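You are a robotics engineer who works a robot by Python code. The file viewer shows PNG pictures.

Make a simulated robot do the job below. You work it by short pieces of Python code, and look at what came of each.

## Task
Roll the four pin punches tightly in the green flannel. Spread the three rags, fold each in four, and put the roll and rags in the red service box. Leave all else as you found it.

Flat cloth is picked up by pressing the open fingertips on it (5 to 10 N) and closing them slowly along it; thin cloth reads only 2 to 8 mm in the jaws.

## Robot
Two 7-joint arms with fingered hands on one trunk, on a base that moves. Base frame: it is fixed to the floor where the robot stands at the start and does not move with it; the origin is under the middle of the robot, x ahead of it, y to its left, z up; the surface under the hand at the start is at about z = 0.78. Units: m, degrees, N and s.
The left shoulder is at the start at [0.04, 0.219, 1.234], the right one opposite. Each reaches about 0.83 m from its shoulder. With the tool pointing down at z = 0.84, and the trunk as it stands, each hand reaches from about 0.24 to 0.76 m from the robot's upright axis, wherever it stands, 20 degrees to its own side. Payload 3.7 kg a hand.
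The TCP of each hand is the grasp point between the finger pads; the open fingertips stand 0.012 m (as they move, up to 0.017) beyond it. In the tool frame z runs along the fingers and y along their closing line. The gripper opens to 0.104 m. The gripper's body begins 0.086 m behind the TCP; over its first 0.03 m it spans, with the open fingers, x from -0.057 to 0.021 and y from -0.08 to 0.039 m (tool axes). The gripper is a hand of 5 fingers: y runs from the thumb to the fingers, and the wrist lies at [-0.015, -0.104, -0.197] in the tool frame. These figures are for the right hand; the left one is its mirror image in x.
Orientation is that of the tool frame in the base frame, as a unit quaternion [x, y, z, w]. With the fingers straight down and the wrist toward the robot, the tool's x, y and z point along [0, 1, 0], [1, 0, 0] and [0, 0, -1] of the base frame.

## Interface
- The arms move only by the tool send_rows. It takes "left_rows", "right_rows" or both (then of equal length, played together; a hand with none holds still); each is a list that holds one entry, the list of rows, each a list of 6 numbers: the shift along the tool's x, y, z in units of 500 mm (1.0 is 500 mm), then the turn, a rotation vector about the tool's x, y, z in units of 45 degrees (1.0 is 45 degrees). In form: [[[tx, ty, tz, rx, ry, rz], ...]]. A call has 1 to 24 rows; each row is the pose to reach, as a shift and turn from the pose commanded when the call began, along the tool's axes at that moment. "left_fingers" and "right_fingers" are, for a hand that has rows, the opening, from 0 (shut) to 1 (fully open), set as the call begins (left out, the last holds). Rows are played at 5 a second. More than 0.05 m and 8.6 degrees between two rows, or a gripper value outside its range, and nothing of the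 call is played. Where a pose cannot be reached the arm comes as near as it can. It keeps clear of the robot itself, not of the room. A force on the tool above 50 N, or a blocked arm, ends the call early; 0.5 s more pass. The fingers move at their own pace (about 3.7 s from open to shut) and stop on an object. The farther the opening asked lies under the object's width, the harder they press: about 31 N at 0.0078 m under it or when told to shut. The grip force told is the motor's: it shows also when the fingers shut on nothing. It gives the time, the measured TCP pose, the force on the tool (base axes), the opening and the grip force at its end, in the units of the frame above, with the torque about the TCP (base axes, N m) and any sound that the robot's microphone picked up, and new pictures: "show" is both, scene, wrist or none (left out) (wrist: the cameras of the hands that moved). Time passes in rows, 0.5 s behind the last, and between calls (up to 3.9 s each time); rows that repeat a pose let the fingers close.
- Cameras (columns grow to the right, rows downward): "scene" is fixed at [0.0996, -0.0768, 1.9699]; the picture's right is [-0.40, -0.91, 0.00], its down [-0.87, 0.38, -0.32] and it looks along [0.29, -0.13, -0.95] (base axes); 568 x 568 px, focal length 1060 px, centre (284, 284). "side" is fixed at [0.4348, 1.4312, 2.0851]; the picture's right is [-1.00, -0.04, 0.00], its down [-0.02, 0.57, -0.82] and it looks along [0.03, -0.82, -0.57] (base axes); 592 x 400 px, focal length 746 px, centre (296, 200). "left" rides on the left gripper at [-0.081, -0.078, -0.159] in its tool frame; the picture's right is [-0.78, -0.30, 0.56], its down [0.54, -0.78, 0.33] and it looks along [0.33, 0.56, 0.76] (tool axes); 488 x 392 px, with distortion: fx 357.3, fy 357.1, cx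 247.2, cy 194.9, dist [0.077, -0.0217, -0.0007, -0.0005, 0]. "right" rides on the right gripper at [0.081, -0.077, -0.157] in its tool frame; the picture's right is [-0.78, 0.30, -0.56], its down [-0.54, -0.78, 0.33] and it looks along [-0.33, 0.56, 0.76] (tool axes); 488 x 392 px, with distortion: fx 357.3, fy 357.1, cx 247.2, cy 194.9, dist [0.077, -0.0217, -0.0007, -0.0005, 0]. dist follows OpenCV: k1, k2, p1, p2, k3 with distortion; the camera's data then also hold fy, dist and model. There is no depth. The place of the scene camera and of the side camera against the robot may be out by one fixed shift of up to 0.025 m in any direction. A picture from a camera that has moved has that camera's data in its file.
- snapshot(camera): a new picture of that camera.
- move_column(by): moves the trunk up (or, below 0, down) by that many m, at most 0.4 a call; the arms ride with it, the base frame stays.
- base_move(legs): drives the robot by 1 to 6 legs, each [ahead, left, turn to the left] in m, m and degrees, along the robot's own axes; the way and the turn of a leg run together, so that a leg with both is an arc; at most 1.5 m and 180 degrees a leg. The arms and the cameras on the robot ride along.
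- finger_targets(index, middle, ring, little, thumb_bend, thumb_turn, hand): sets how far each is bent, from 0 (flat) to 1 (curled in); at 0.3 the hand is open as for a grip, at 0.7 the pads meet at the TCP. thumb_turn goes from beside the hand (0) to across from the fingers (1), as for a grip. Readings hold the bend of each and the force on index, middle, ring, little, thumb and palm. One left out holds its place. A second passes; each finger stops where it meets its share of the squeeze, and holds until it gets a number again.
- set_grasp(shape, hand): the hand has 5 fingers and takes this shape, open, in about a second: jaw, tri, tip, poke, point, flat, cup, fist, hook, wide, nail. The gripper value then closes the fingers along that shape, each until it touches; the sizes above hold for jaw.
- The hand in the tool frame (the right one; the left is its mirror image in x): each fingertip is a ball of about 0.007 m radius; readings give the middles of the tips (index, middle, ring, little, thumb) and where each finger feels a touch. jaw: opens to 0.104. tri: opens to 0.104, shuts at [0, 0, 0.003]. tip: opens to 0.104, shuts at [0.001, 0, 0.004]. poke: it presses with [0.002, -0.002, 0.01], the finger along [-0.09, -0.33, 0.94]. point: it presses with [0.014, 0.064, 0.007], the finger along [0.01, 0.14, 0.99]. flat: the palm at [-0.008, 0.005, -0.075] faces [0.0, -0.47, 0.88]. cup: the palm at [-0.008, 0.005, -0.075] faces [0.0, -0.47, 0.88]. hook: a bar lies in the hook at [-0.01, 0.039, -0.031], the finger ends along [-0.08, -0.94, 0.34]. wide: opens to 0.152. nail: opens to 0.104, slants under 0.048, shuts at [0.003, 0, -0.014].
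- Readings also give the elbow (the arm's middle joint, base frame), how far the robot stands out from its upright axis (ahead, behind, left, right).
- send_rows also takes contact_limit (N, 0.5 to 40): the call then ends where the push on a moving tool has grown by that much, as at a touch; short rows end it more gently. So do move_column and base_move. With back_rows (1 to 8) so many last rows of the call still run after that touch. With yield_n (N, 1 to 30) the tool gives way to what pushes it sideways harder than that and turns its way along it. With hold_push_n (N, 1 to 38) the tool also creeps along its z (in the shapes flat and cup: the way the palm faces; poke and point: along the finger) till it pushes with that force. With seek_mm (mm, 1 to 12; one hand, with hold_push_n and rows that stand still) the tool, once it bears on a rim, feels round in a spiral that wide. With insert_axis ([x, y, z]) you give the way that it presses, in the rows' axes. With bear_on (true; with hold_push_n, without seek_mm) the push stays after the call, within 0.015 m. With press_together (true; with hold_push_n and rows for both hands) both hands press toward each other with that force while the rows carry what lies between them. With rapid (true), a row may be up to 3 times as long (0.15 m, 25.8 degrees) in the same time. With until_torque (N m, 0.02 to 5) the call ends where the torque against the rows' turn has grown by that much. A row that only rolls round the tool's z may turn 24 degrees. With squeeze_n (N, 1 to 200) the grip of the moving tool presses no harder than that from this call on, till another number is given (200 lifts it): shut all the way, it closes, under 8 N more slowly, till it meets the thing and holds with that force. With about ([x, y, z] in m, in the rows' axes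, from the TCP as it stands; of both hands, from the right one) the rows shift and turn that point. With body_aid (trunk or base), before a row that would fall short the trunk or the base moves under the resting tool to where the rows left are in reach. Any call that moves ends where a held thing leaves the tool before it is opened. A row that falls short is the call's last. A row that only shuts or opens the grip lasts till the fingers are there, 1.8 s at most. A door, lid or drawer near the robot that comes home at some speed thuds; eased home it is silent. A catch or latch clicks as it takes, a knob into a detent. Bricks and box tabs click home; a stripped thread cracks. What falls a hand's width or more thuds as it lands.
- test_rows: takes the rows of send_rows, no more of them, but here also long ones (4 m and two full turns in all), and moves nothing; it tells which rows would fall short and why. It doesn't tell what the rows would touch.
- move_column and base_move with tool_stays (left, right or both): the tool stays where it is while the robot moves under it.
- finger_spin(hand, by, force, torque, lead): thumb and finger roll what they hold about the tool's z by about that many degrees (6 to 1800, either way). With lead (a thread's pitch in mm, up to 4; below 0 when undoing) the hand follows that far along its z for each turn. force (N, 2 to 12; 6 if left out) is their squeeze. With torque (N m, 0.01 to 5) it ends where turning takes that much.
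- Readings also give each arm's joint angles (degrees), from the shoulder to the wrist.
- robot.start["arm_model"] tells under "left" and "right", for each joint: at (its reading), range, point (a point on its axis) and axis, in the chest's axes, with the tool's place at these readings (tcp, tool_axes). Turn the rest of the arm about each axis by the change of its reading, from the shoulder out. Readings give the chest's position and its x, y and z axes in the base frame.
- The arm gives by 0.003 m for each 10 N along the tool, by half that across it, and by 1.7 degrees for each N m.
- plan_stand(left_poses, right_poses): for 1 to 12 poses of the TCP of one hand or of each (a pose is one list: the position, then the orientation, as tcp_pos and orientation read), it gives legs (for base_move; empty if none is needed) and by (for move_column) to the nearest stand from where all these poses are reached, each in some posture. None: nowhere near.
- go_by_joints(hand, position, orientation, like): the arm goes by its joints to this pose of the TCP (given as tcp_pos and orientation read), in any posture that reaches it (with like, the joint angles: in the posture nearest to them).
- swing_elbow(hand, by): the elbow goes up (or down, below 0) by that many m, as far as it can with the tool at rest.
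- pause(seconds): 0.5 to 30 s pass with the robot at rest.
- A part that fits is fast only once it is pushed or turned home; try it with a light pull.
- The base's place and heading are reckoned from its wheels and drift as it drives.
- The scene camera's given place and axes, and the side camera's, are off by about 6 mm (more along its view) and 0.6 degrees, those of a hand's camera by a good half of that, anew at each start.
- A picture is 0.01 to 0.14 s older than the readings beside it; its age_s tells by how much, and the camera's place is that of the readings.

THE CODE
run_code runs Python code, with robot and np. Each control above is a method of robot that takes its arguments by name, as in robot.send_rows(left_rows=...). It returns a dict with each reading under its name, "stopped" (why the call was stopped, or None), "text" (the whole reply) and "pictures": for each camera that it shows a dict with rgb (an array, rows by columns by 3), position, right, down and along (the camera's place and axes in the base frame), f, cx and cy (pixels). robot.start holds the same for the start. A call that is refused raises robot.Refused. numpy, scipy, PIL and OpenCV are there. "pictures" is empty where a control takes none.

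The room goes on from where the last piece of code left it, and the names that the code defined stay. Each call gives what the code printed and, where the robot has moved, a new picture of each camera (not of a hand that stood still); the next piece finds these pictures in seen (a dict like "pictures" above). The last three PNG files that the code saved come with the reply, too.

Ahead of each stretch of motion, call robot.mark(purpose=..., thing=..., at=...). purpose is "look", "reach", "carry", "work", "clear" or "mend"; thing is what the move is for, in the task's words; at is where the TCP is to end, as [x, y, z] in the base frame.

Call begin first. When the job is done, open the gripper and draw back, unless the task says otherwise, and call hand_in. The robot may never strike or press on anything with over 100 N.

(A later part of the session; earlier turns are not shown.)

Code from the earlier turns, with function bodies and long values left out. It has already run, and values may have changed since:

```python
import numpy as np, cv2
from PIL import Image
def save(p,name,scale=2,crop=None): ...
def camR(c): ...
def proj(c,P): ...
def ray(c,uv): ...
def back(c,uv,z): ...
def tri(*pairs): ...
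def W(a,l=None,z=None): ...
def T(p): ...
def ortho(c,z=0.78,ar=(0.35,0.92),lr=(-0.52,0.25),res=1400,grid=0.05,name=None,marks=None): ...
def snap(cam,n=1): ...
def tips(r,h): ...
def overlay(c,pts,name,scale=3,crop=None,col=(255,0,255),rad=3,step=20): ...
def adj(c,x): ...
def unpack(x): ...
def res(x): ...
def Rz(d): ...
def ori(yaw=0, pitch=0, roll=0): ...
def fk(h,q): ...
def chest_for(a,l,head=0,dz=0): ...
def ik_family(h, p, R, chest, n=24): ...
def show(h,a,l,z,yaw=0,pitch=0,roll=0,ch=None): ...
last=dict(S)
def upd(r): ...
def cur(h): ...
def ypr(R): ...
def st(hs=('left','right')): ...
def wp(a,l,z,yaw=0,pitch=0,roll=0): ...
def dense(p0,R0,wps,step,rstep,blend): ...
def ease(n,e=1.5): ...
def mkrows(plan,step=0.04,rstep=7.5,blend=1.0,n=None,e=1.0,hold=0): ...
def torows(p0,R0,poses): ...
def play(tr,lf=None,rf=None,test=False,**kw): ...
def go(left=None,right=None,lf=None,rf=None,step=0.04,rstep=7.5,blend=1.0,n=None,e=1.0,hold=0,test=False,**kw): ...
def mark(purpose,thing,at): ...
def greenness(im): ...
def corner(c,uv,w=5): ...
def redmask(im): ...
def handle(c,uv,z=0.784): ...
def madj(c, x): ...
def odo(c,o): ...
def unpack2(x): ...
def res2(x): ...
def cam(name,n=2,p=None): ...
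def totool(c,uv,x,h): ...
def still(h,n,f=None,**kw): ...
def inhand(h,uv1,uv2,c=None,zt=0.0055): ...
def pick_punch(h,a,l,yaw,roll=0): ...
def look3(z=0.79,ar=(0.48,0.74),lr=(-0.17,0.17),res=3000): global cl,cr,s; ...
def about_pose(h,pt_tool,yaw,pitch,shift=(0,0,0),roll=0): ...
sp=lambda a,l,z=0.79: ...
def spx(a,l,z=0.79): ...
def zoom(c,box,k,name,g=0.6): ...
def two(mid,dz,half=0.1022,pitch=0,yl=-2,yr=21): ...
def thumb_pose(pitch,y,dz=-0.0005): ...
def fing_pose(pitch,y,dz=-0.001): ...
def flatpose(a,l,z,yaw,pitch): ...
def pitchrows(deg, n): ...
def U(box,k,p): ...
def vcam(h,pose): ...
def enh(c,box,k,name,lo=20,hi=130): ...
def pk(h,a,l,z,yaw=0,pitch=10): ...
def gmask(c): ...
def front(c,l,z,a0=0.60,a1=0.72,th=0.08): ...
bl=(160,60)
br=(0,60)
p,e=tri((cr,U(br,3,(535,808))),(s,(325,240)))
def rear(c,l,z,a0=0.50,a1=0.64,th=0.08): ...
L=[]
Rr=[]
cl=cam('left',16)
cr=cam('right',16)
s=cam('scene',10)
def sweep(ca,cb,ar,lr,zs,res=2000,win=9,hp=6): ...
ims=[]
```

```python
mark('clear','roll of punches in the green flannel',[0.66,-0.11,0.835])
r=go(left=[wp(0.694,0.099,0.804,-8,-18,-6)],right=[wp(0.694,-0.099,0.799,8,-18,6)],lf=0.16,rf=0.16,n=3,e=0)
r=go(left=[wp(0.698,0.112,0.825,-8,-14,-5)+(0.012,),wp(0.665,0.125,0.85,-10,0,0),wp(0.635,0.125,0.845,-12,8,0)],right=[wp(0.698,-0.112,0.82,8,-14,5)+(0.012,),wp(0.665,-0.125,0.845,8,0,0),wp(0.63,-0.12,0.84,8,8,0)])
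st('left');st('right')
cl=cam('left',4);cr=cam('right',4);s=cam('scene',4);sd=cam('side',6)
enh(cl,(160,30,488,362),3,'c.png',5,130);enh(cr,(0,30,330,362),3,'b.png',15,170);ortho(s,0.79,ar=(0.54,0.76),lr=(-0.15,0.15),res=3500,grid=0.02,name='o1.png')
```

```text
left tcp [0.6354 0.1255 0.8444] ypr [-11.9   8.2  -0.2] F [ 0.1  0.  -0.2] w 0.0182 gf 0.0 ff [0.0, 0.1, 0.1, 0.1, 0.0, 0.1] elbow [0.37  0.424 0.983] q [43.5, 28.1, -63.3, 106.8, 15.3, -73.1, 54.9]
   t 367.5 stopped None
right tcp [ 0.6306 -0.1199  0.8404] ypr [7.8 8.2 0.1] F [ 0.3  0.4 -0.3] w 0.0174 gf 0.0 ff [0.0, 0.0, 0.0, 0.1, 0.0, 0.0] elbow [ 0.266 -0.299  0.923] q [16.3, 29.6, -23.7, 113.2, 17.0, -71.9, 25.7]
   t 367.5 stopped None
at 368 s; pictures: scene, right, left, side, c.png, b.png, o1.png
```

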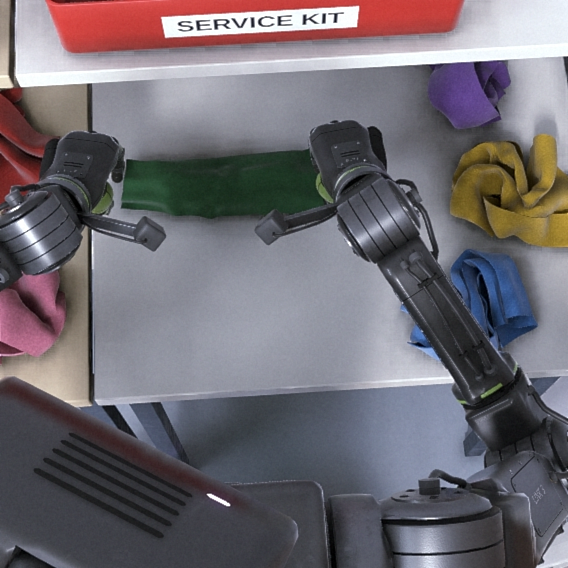

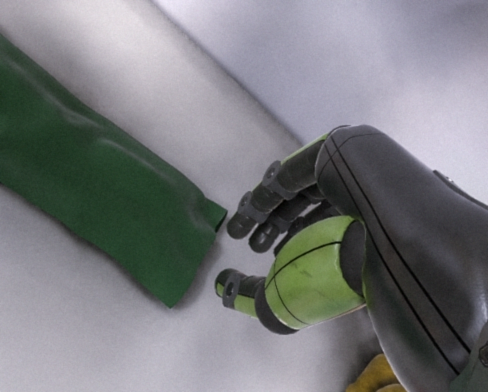

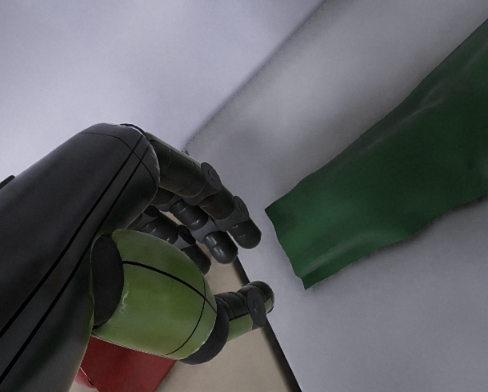

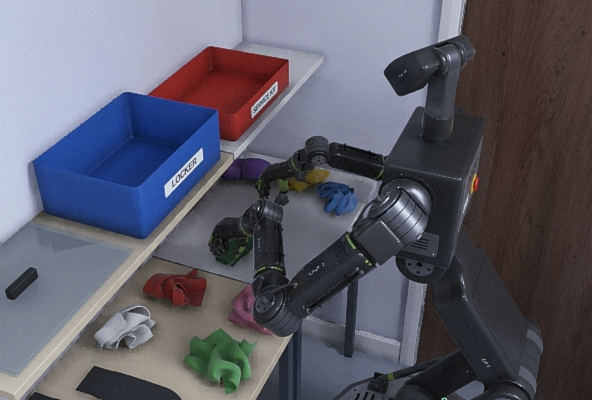

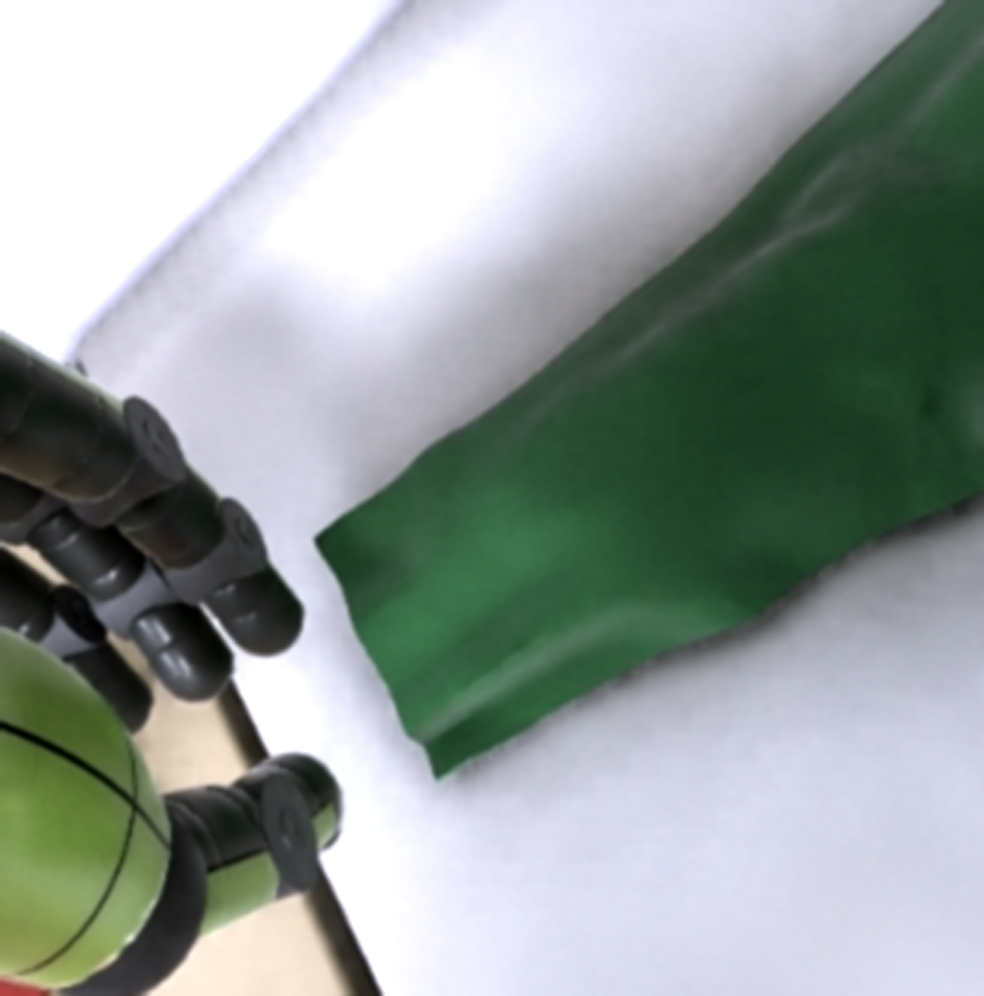

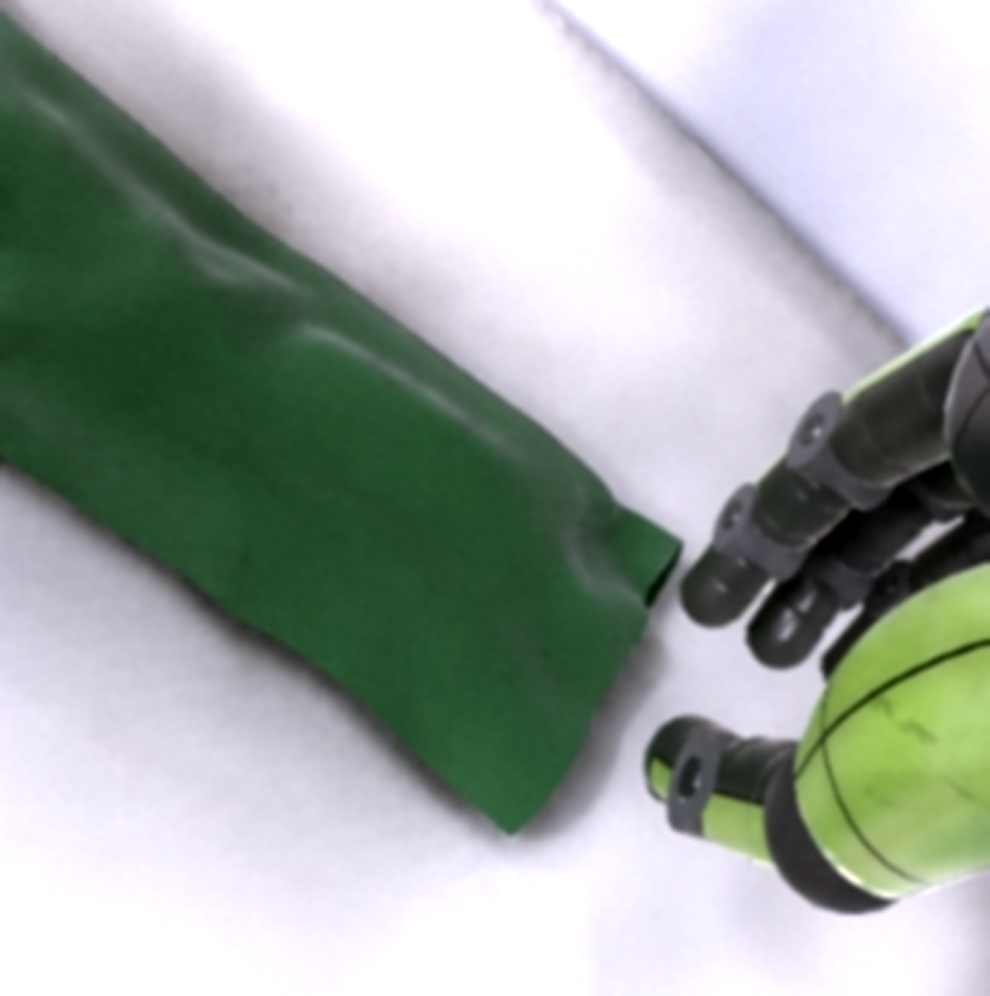

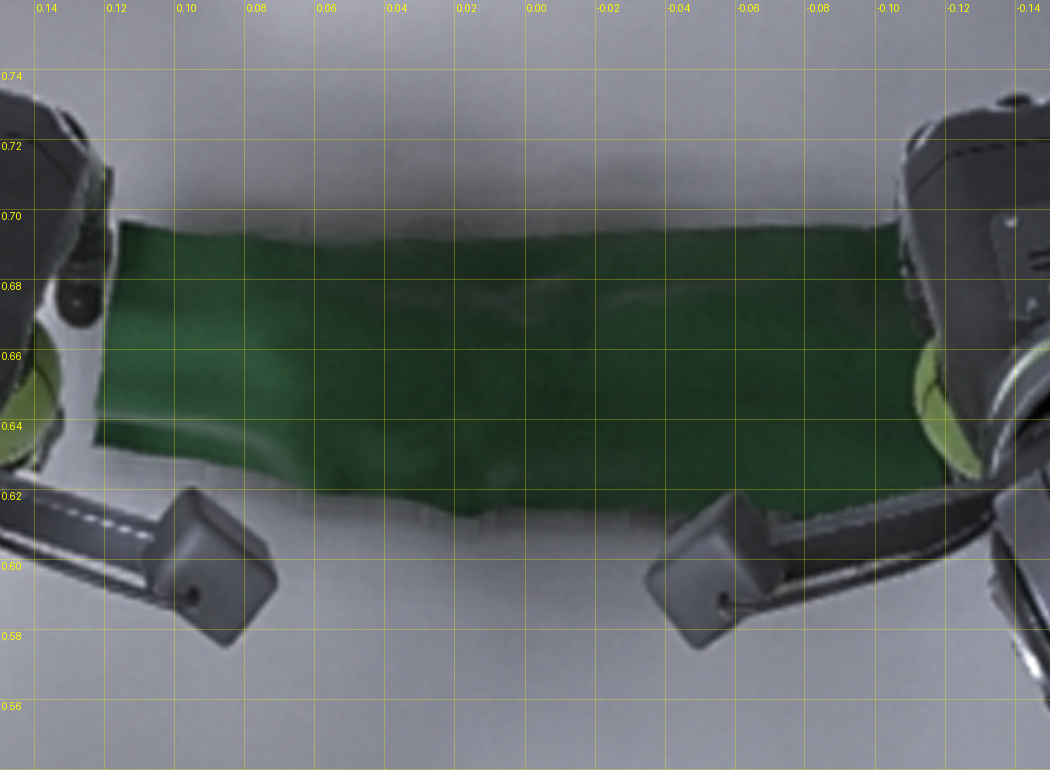

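```python
mark('work','green flannel',[0.60,-0.088,0.787])
upd(robot.set_grasp(shape='poke',hand='left'));upd(robot.set_grasp(shape='poke',hand='right'))
TIP={'left':np.array([-0.0024,0.0005,0.0029]),'right':np.array([0.0031,-0.001,0.0023])}
def pk(h,a,l,z,yaw=0,pitch=10):
    R=ori(yaw,pitch);return (W(a,l,z)-R@TIP[h],R)
r=go(left=[pk('left',0.625,0.06,0.825,-30,10),pk('left',0.625,0.052,0.793,-32,10)+(0.008,)],right=[pk('right',0.62,-0.092,0.82,22,10),pk('right',0.620,-0.088,0.788,22,10)+(0.008,)])
r=still(['left','right'],2,None,hold_push_n=4);st('left');st('right')
zl=T(tips(last,'left')[0])[2];zr=T(tips(last,'right')[0])[2];print(zl,zr)
cl=cam('left',4);cr=cam('right',4)
enh(cl,(160,30,488,362),3,'c.png',5,130);enh(cr,(0,30,330,362),3,'b.png',15,170)
```

```text
left tcp [0.6246 0.0552 0.7926] ypr [-32.1   9.8   0.3] F [-0.   0.1  1.1] w 0.0 gf 0.0 ff [0.0, 0.0, 0.0, 0.0, 0.0, 0.0] elbow [0.376 0.399 0.975] q [43.5, 23.5, -70.7, 96.5, 18.9, -53.6, 41.7]
   t 373.7 stopped None
right tcp [ 0.6221 -0.0912  0.7877] ypr [22.  10.1 -0.2] F [0.3 0.2 2.1] w 0.0 gf 0.2 ff [0.0, 0.0, 0.0, 0.0, 0.1, 0.0] elbow [ 0.251 -0.306  0.922] q [13.3, 31.3, -28.2, 106.5, 24.1, -55.4, 13.6]
   t 373.7 stopped None
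0.7895183355175621 0.7851843707804415
at 374 s; pictures: scene, right, left, side, c.png, b.png
```

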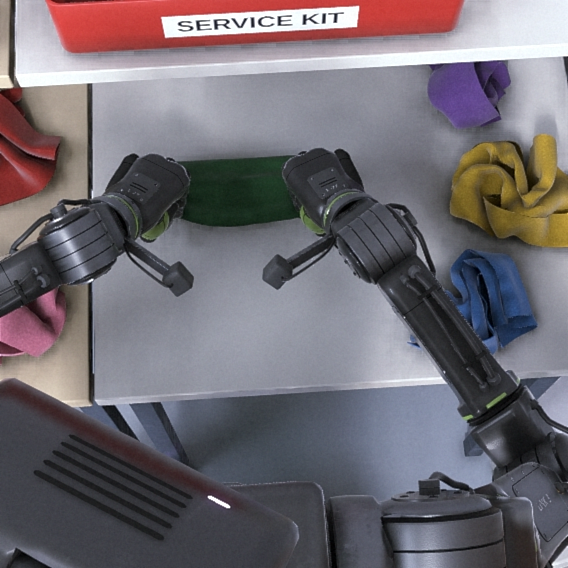

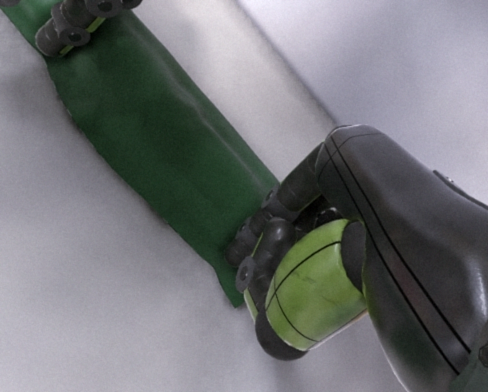

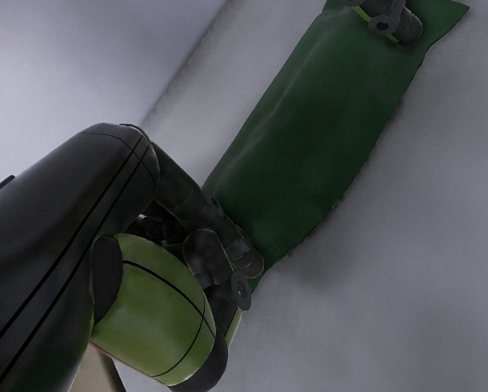

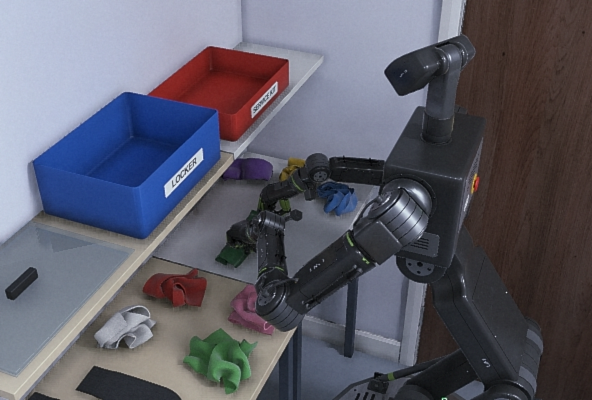

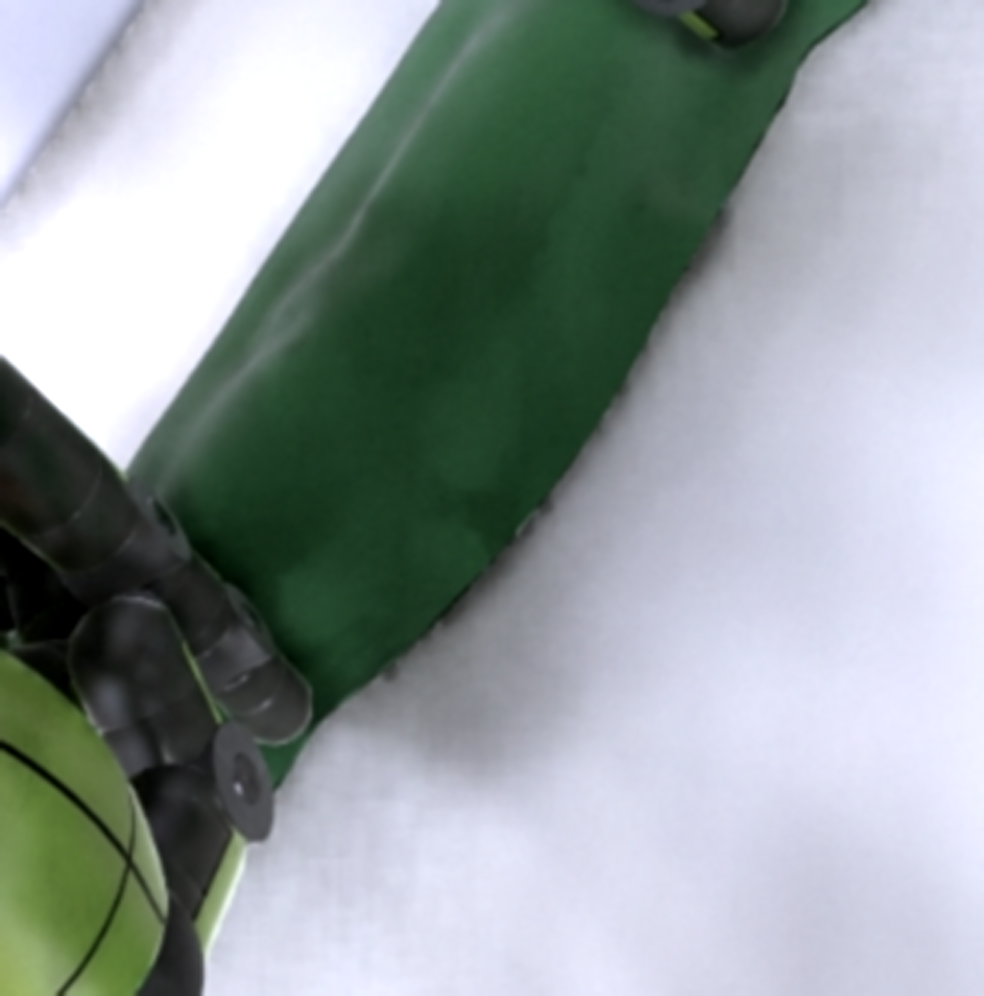

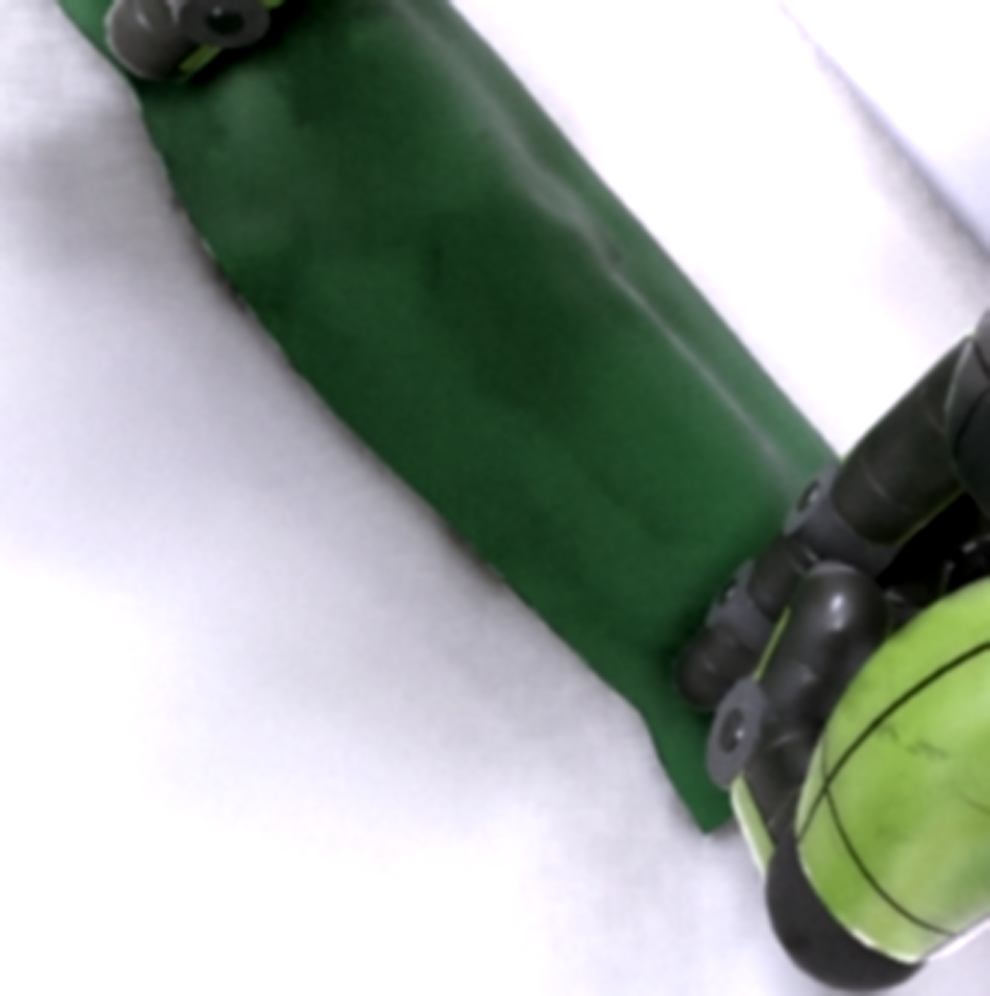

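```python
s0=cam('scene',4)
print([(l,float(front(s0,l,0.79,0.62,0.72))) for l in (0.03,0.0,-0.03,-0.06)])
r=still(['left','right'],1,None,hold_push_n=5)
r=go(left=[pk('left',0.605,0.053,zl-0.0005,-32,10)+(0.004,)],right=[pk('right',0.602,-0.089,zr-0.0005,22,10)+(0.004,)],hold_push_n=5,e=0)
st('left');st('right')
cl=cam('left',4);cr=cam('right',4);s=cam('scene',4)
print([(l,float(front(s,l,0.79,0.62,0.72))) for l in (0.03,0.0,-0.03,-0.06)])
enh(cl,(160,0,488,332),3,'c.png',5,130);enh(cr,(0,0,330,332),3,'b.png',15,170);ortho(s,0.79,ar=(0.54,0.76),lr=(-0.15,0.15),res=3500,grid=0.02,name='o1.png')
```

```text
[(0.03, 0.689), (0.0, 0.6895), (-0.03, 0.689), (-0.06, 0.6885)]
left tcp [0.6053 0.0549 0.7919] ypr [-32.3  10.2   0.2] F [0.9 0.8 5.3] w 0.0 gf 0.1 ff [0.0, 0.0, 0.0, 0.1, 0.1, 0.0] elbow [0.365 0.405 0.968] q [41.2, 24.6, -70.6, 100.4, 16.0, -55.0, 43.3]
   t 376.1 stopped None
right tcp [ 0.6038 -0.0923  0.7865] ypr [21.9 10.3 -0.1] F [0.8 0.4 4.9] w 0.0 gf 0.0 ff [0.1, 0.0, 0.1, 0.0, 0.0, 0.0] elbow [ 0.235 -0.312  0.921] q [10.0, 32.5, -27.5, 109.9, 22.7, -55.3, 14.9]
   t 376.1 stopped None
[(0.03, 0.684), (0.0, 0.683), (-0.03, 0.6805), (-0.06, 0.679)]
at 376 s; pictures: scene, right, left, side, c.png, b.png, o1.png
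```

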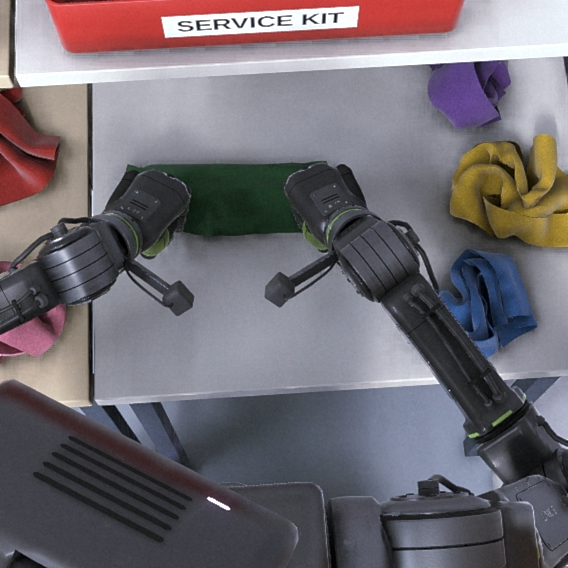

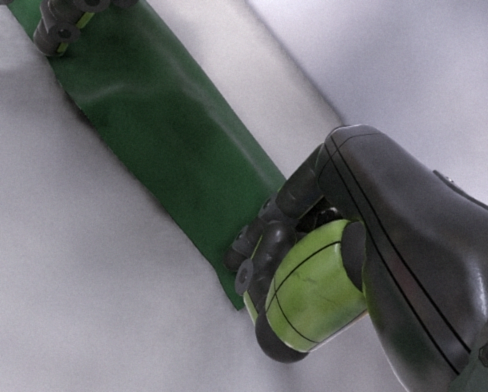

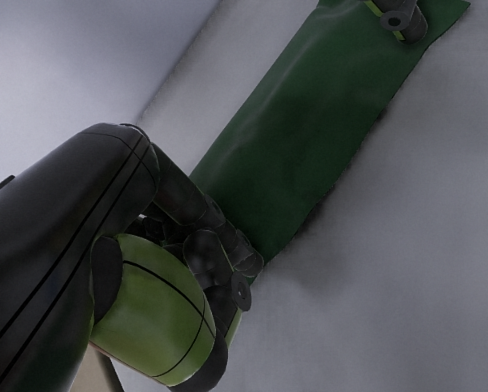

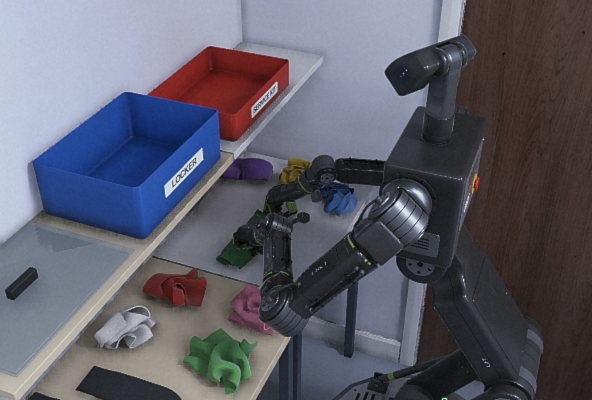

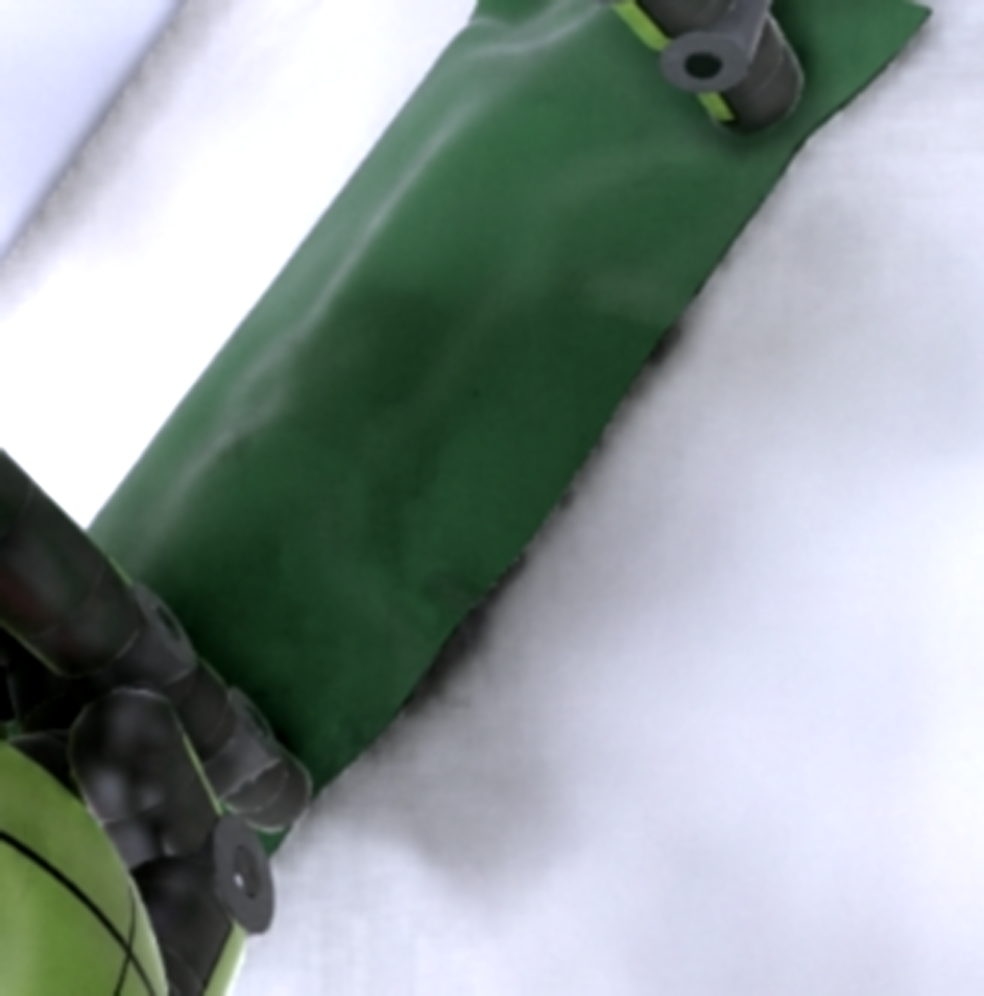

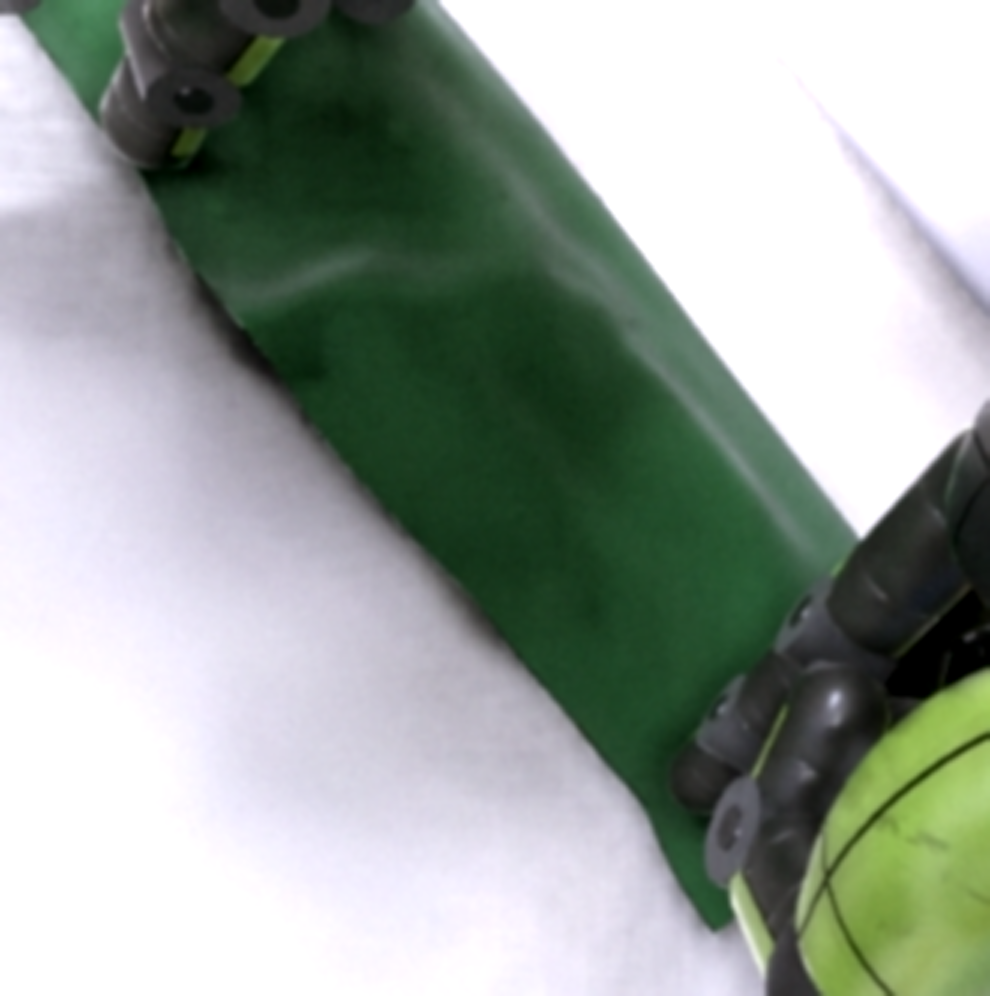

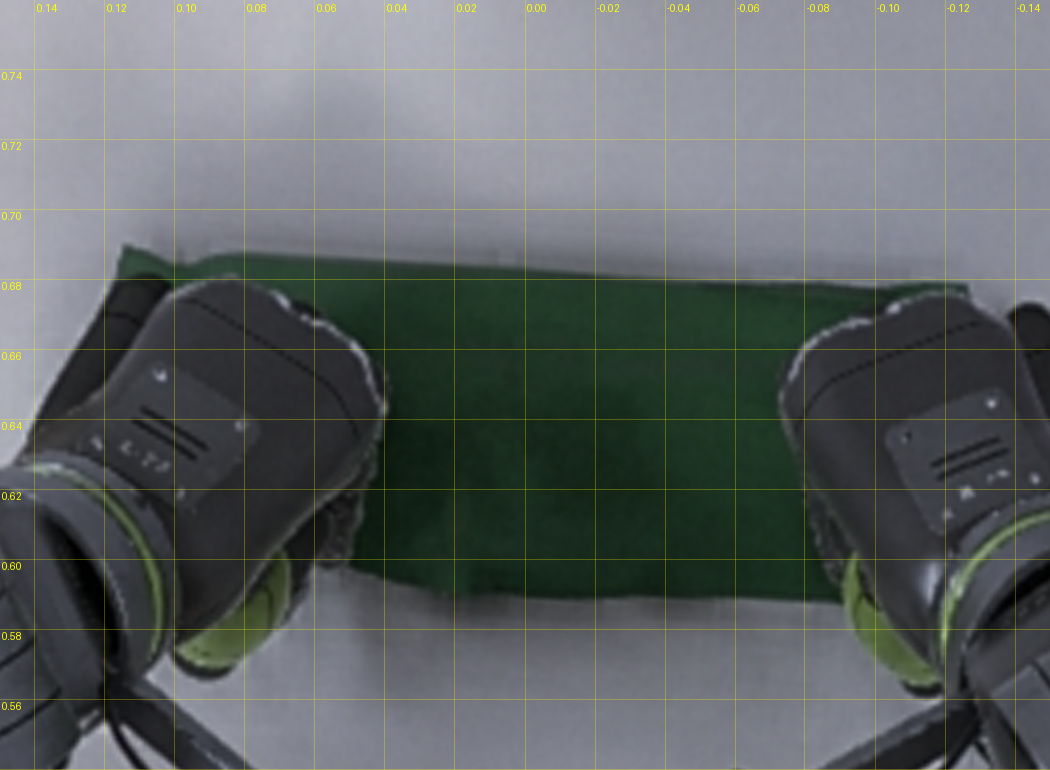

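```python
for l in (0.03,0.0,-0.03,-0.06):
    print(l,'front',[(z,float(front(s,l,z,0.62,0.75)),front(cl,l,z,0.62,0.75),front(cr,l,z,0.62,0.75)) for z in (0.785,0.795,0.805)])
print(np.round(T(cl['position']),3),np.round(T(cr['position']),3),np.round(T(s['position']),3))
sd=cam('side',10);enh(sd,(200,195,300,285),9,'o1.png',5,120)
ims=[]
cl=cam('left',10);cr=cam('right',10)
for c in (cl,cr):
    I=ortho(c,0.797,(0.57,0.71),(-0.13,0.13),3500).astype(np.float32);m=np.median(I[200:280,400:550,1])
    ims.append(np.clip(I/m*110,0,255).astype(np.uint8))
Image.fromarray(np.vstack(ims)).save('b.png')
```

```text
0.03 front [(0.785, 0.6865, np.float64(0.737), np.float64(0.6955)), (0.795, 0.6815, np.float64(0.747), np.float64(0.6805)), (0.805, 0.677, np.float64(0.7355), np.float64(0.665))]
0.0 front [(0.785, 0.6855, np.float64(0.7075), np.float64(0.6935)), (0.795, 0.681, np.float64(0.691), np.float64(0.6785)), (0.805, 0.676, np.float64(0.6745), np.float64(0.664))]
-0.03 front [(0.785, 0.683, np.float64(0.7045), np.float64(0.6905)), (0.795, 0.678, np.float64(0.6875), np.float64(0.6755)), (0.805, 0.6735, np.float64(0.671), np.float64(0.6605))]
-0.06 front [(0.785, 0.6815, np.float64(0.701), np.float64(0.688)), (0.795, 0.6765, np.float64(0.6845), np.float64(0.673)), (0.805, 0.672, np.float64(0.668), np.float64(0.658))]
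[0.475 0.039 0.928] [ 0.471 -0.059  0.931] [ 0.127 -0.042  1.959]
at 376 s; pictures: o1.png, b.png
```

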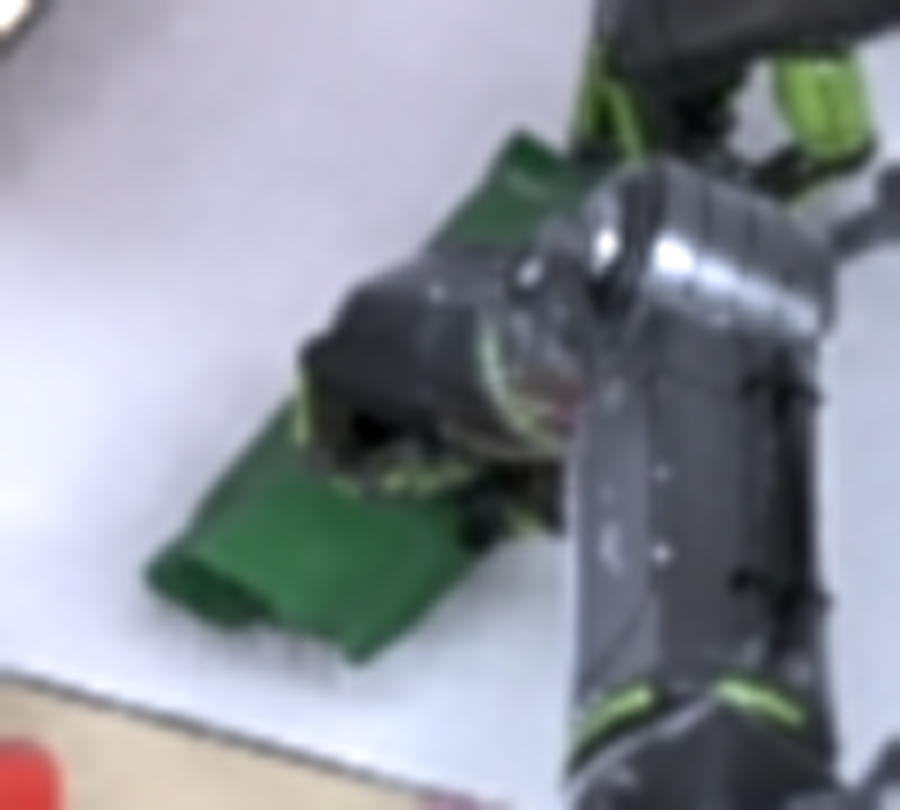

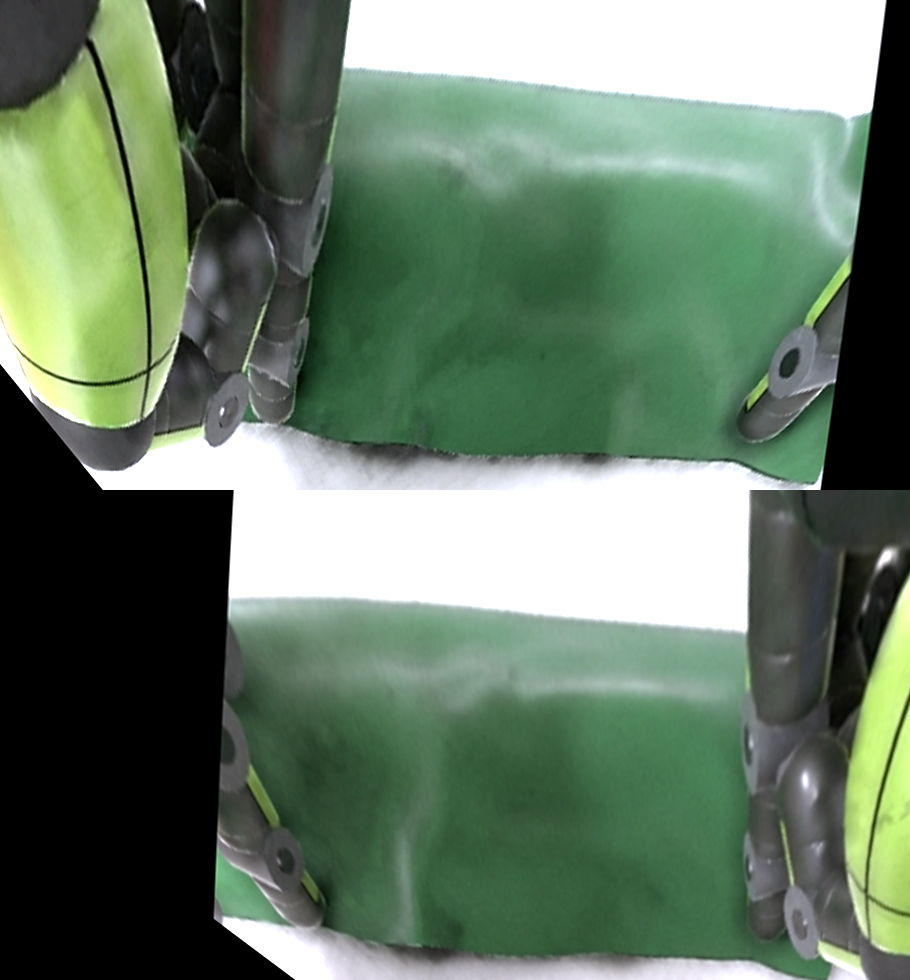

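```python
r=go(left=[pk('left',0.594,0.054,zl-0.0005,-32,10)+(0.004,)],right=[pk('right',0.597,-0.09,zr-0.0005,22,10)+(0.004,)],hold_push_n=5,e=0)
st('left');st('right')
cl=cam('left',4);cr=cam('right',4);s=cam('scene',4)
for l in (0.03,0.0,-0.03,-0.06):
    print(l,'front',[(z,float(front(s,l,z,0.62,0.75)),front(cl,l,z,0.62,0.75),front(cr,l,z,0.62,0.75)) for z in (0.785,0.795,0.805)])
sd=cam('side',10);enh(sd,(200,195,300,285),9,'o1.png',5,120)
enh(cl,(160,0,488,332),3,'c.png',5,130);enh(cr,(0,0,330,332),3,'b.png',15,170)
```

```text
left tcp [0.5948 0.0563 0.7922] ypr [-31.8  10.2  -0.1] F [ 0.7 -0.3  3.2] w 0.0 gf 0.1 ff [0.0, 0.1, 0.0, 0.0, 0.0, 0.1] elbow [0.36  0.408 0.965] q [39.9, 25.3, -70.4, 102.6, 14.8, -56.3, 44.4]
   t 377.2 stopped None
right tcp [ 0.5985 -0.0927  0.7869] ypr [22.3 10.   0.1] F [ 0.  -0.1  3.9] w 0.0 gf 0.0 ff [0.0, 0.0, 0.1, 0.0, 0.0, 0.0] elbow [ 0.232 -0.315  0.922] q [9.5, 33.1, -27.4, 110.8, 23.4, -55.6, 14.8]
   t 377.2 stopped None
0.03 front [(0.785, 0.678, np.float64(0.7495), np.float64(0.688)), (0.795, 0.6735, np.float64(0.738), np.float64(0.673)), (0.805, 0.6685, np.float64(0.669), np.float64(0.658))]
0.0 front [(0.785, 0.6785, np.float64(0.702), np.float64(0.689)), (0.795, 0.674, np.float64(0.6855), np.float64(0.6735)), (0.805, 0.6695, np.float64(0.669), np.float64(0.6585))]
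-0.03 front [(0.785, 0.6775, np.float64(0.7025), np.float64(0.6875)), (0.795, 0.6725, np.float64(0.685), np.float64(0.6725)), (0.805, 0.668, np.float64(0.668), np.float64(0.658))]
-0.06 front [(0.785, 0.6765, np.float64(0.699), np.float64(0.6855)), (0.795, 0.6715, np.float64(0.6825), np.float64(0.6705)), (0.805, 0.667, np.float64(0.6655), np.float64(0.656))]
at 377 s; pictures: scene, right, left, side, o1.png, c.png, b.png
```

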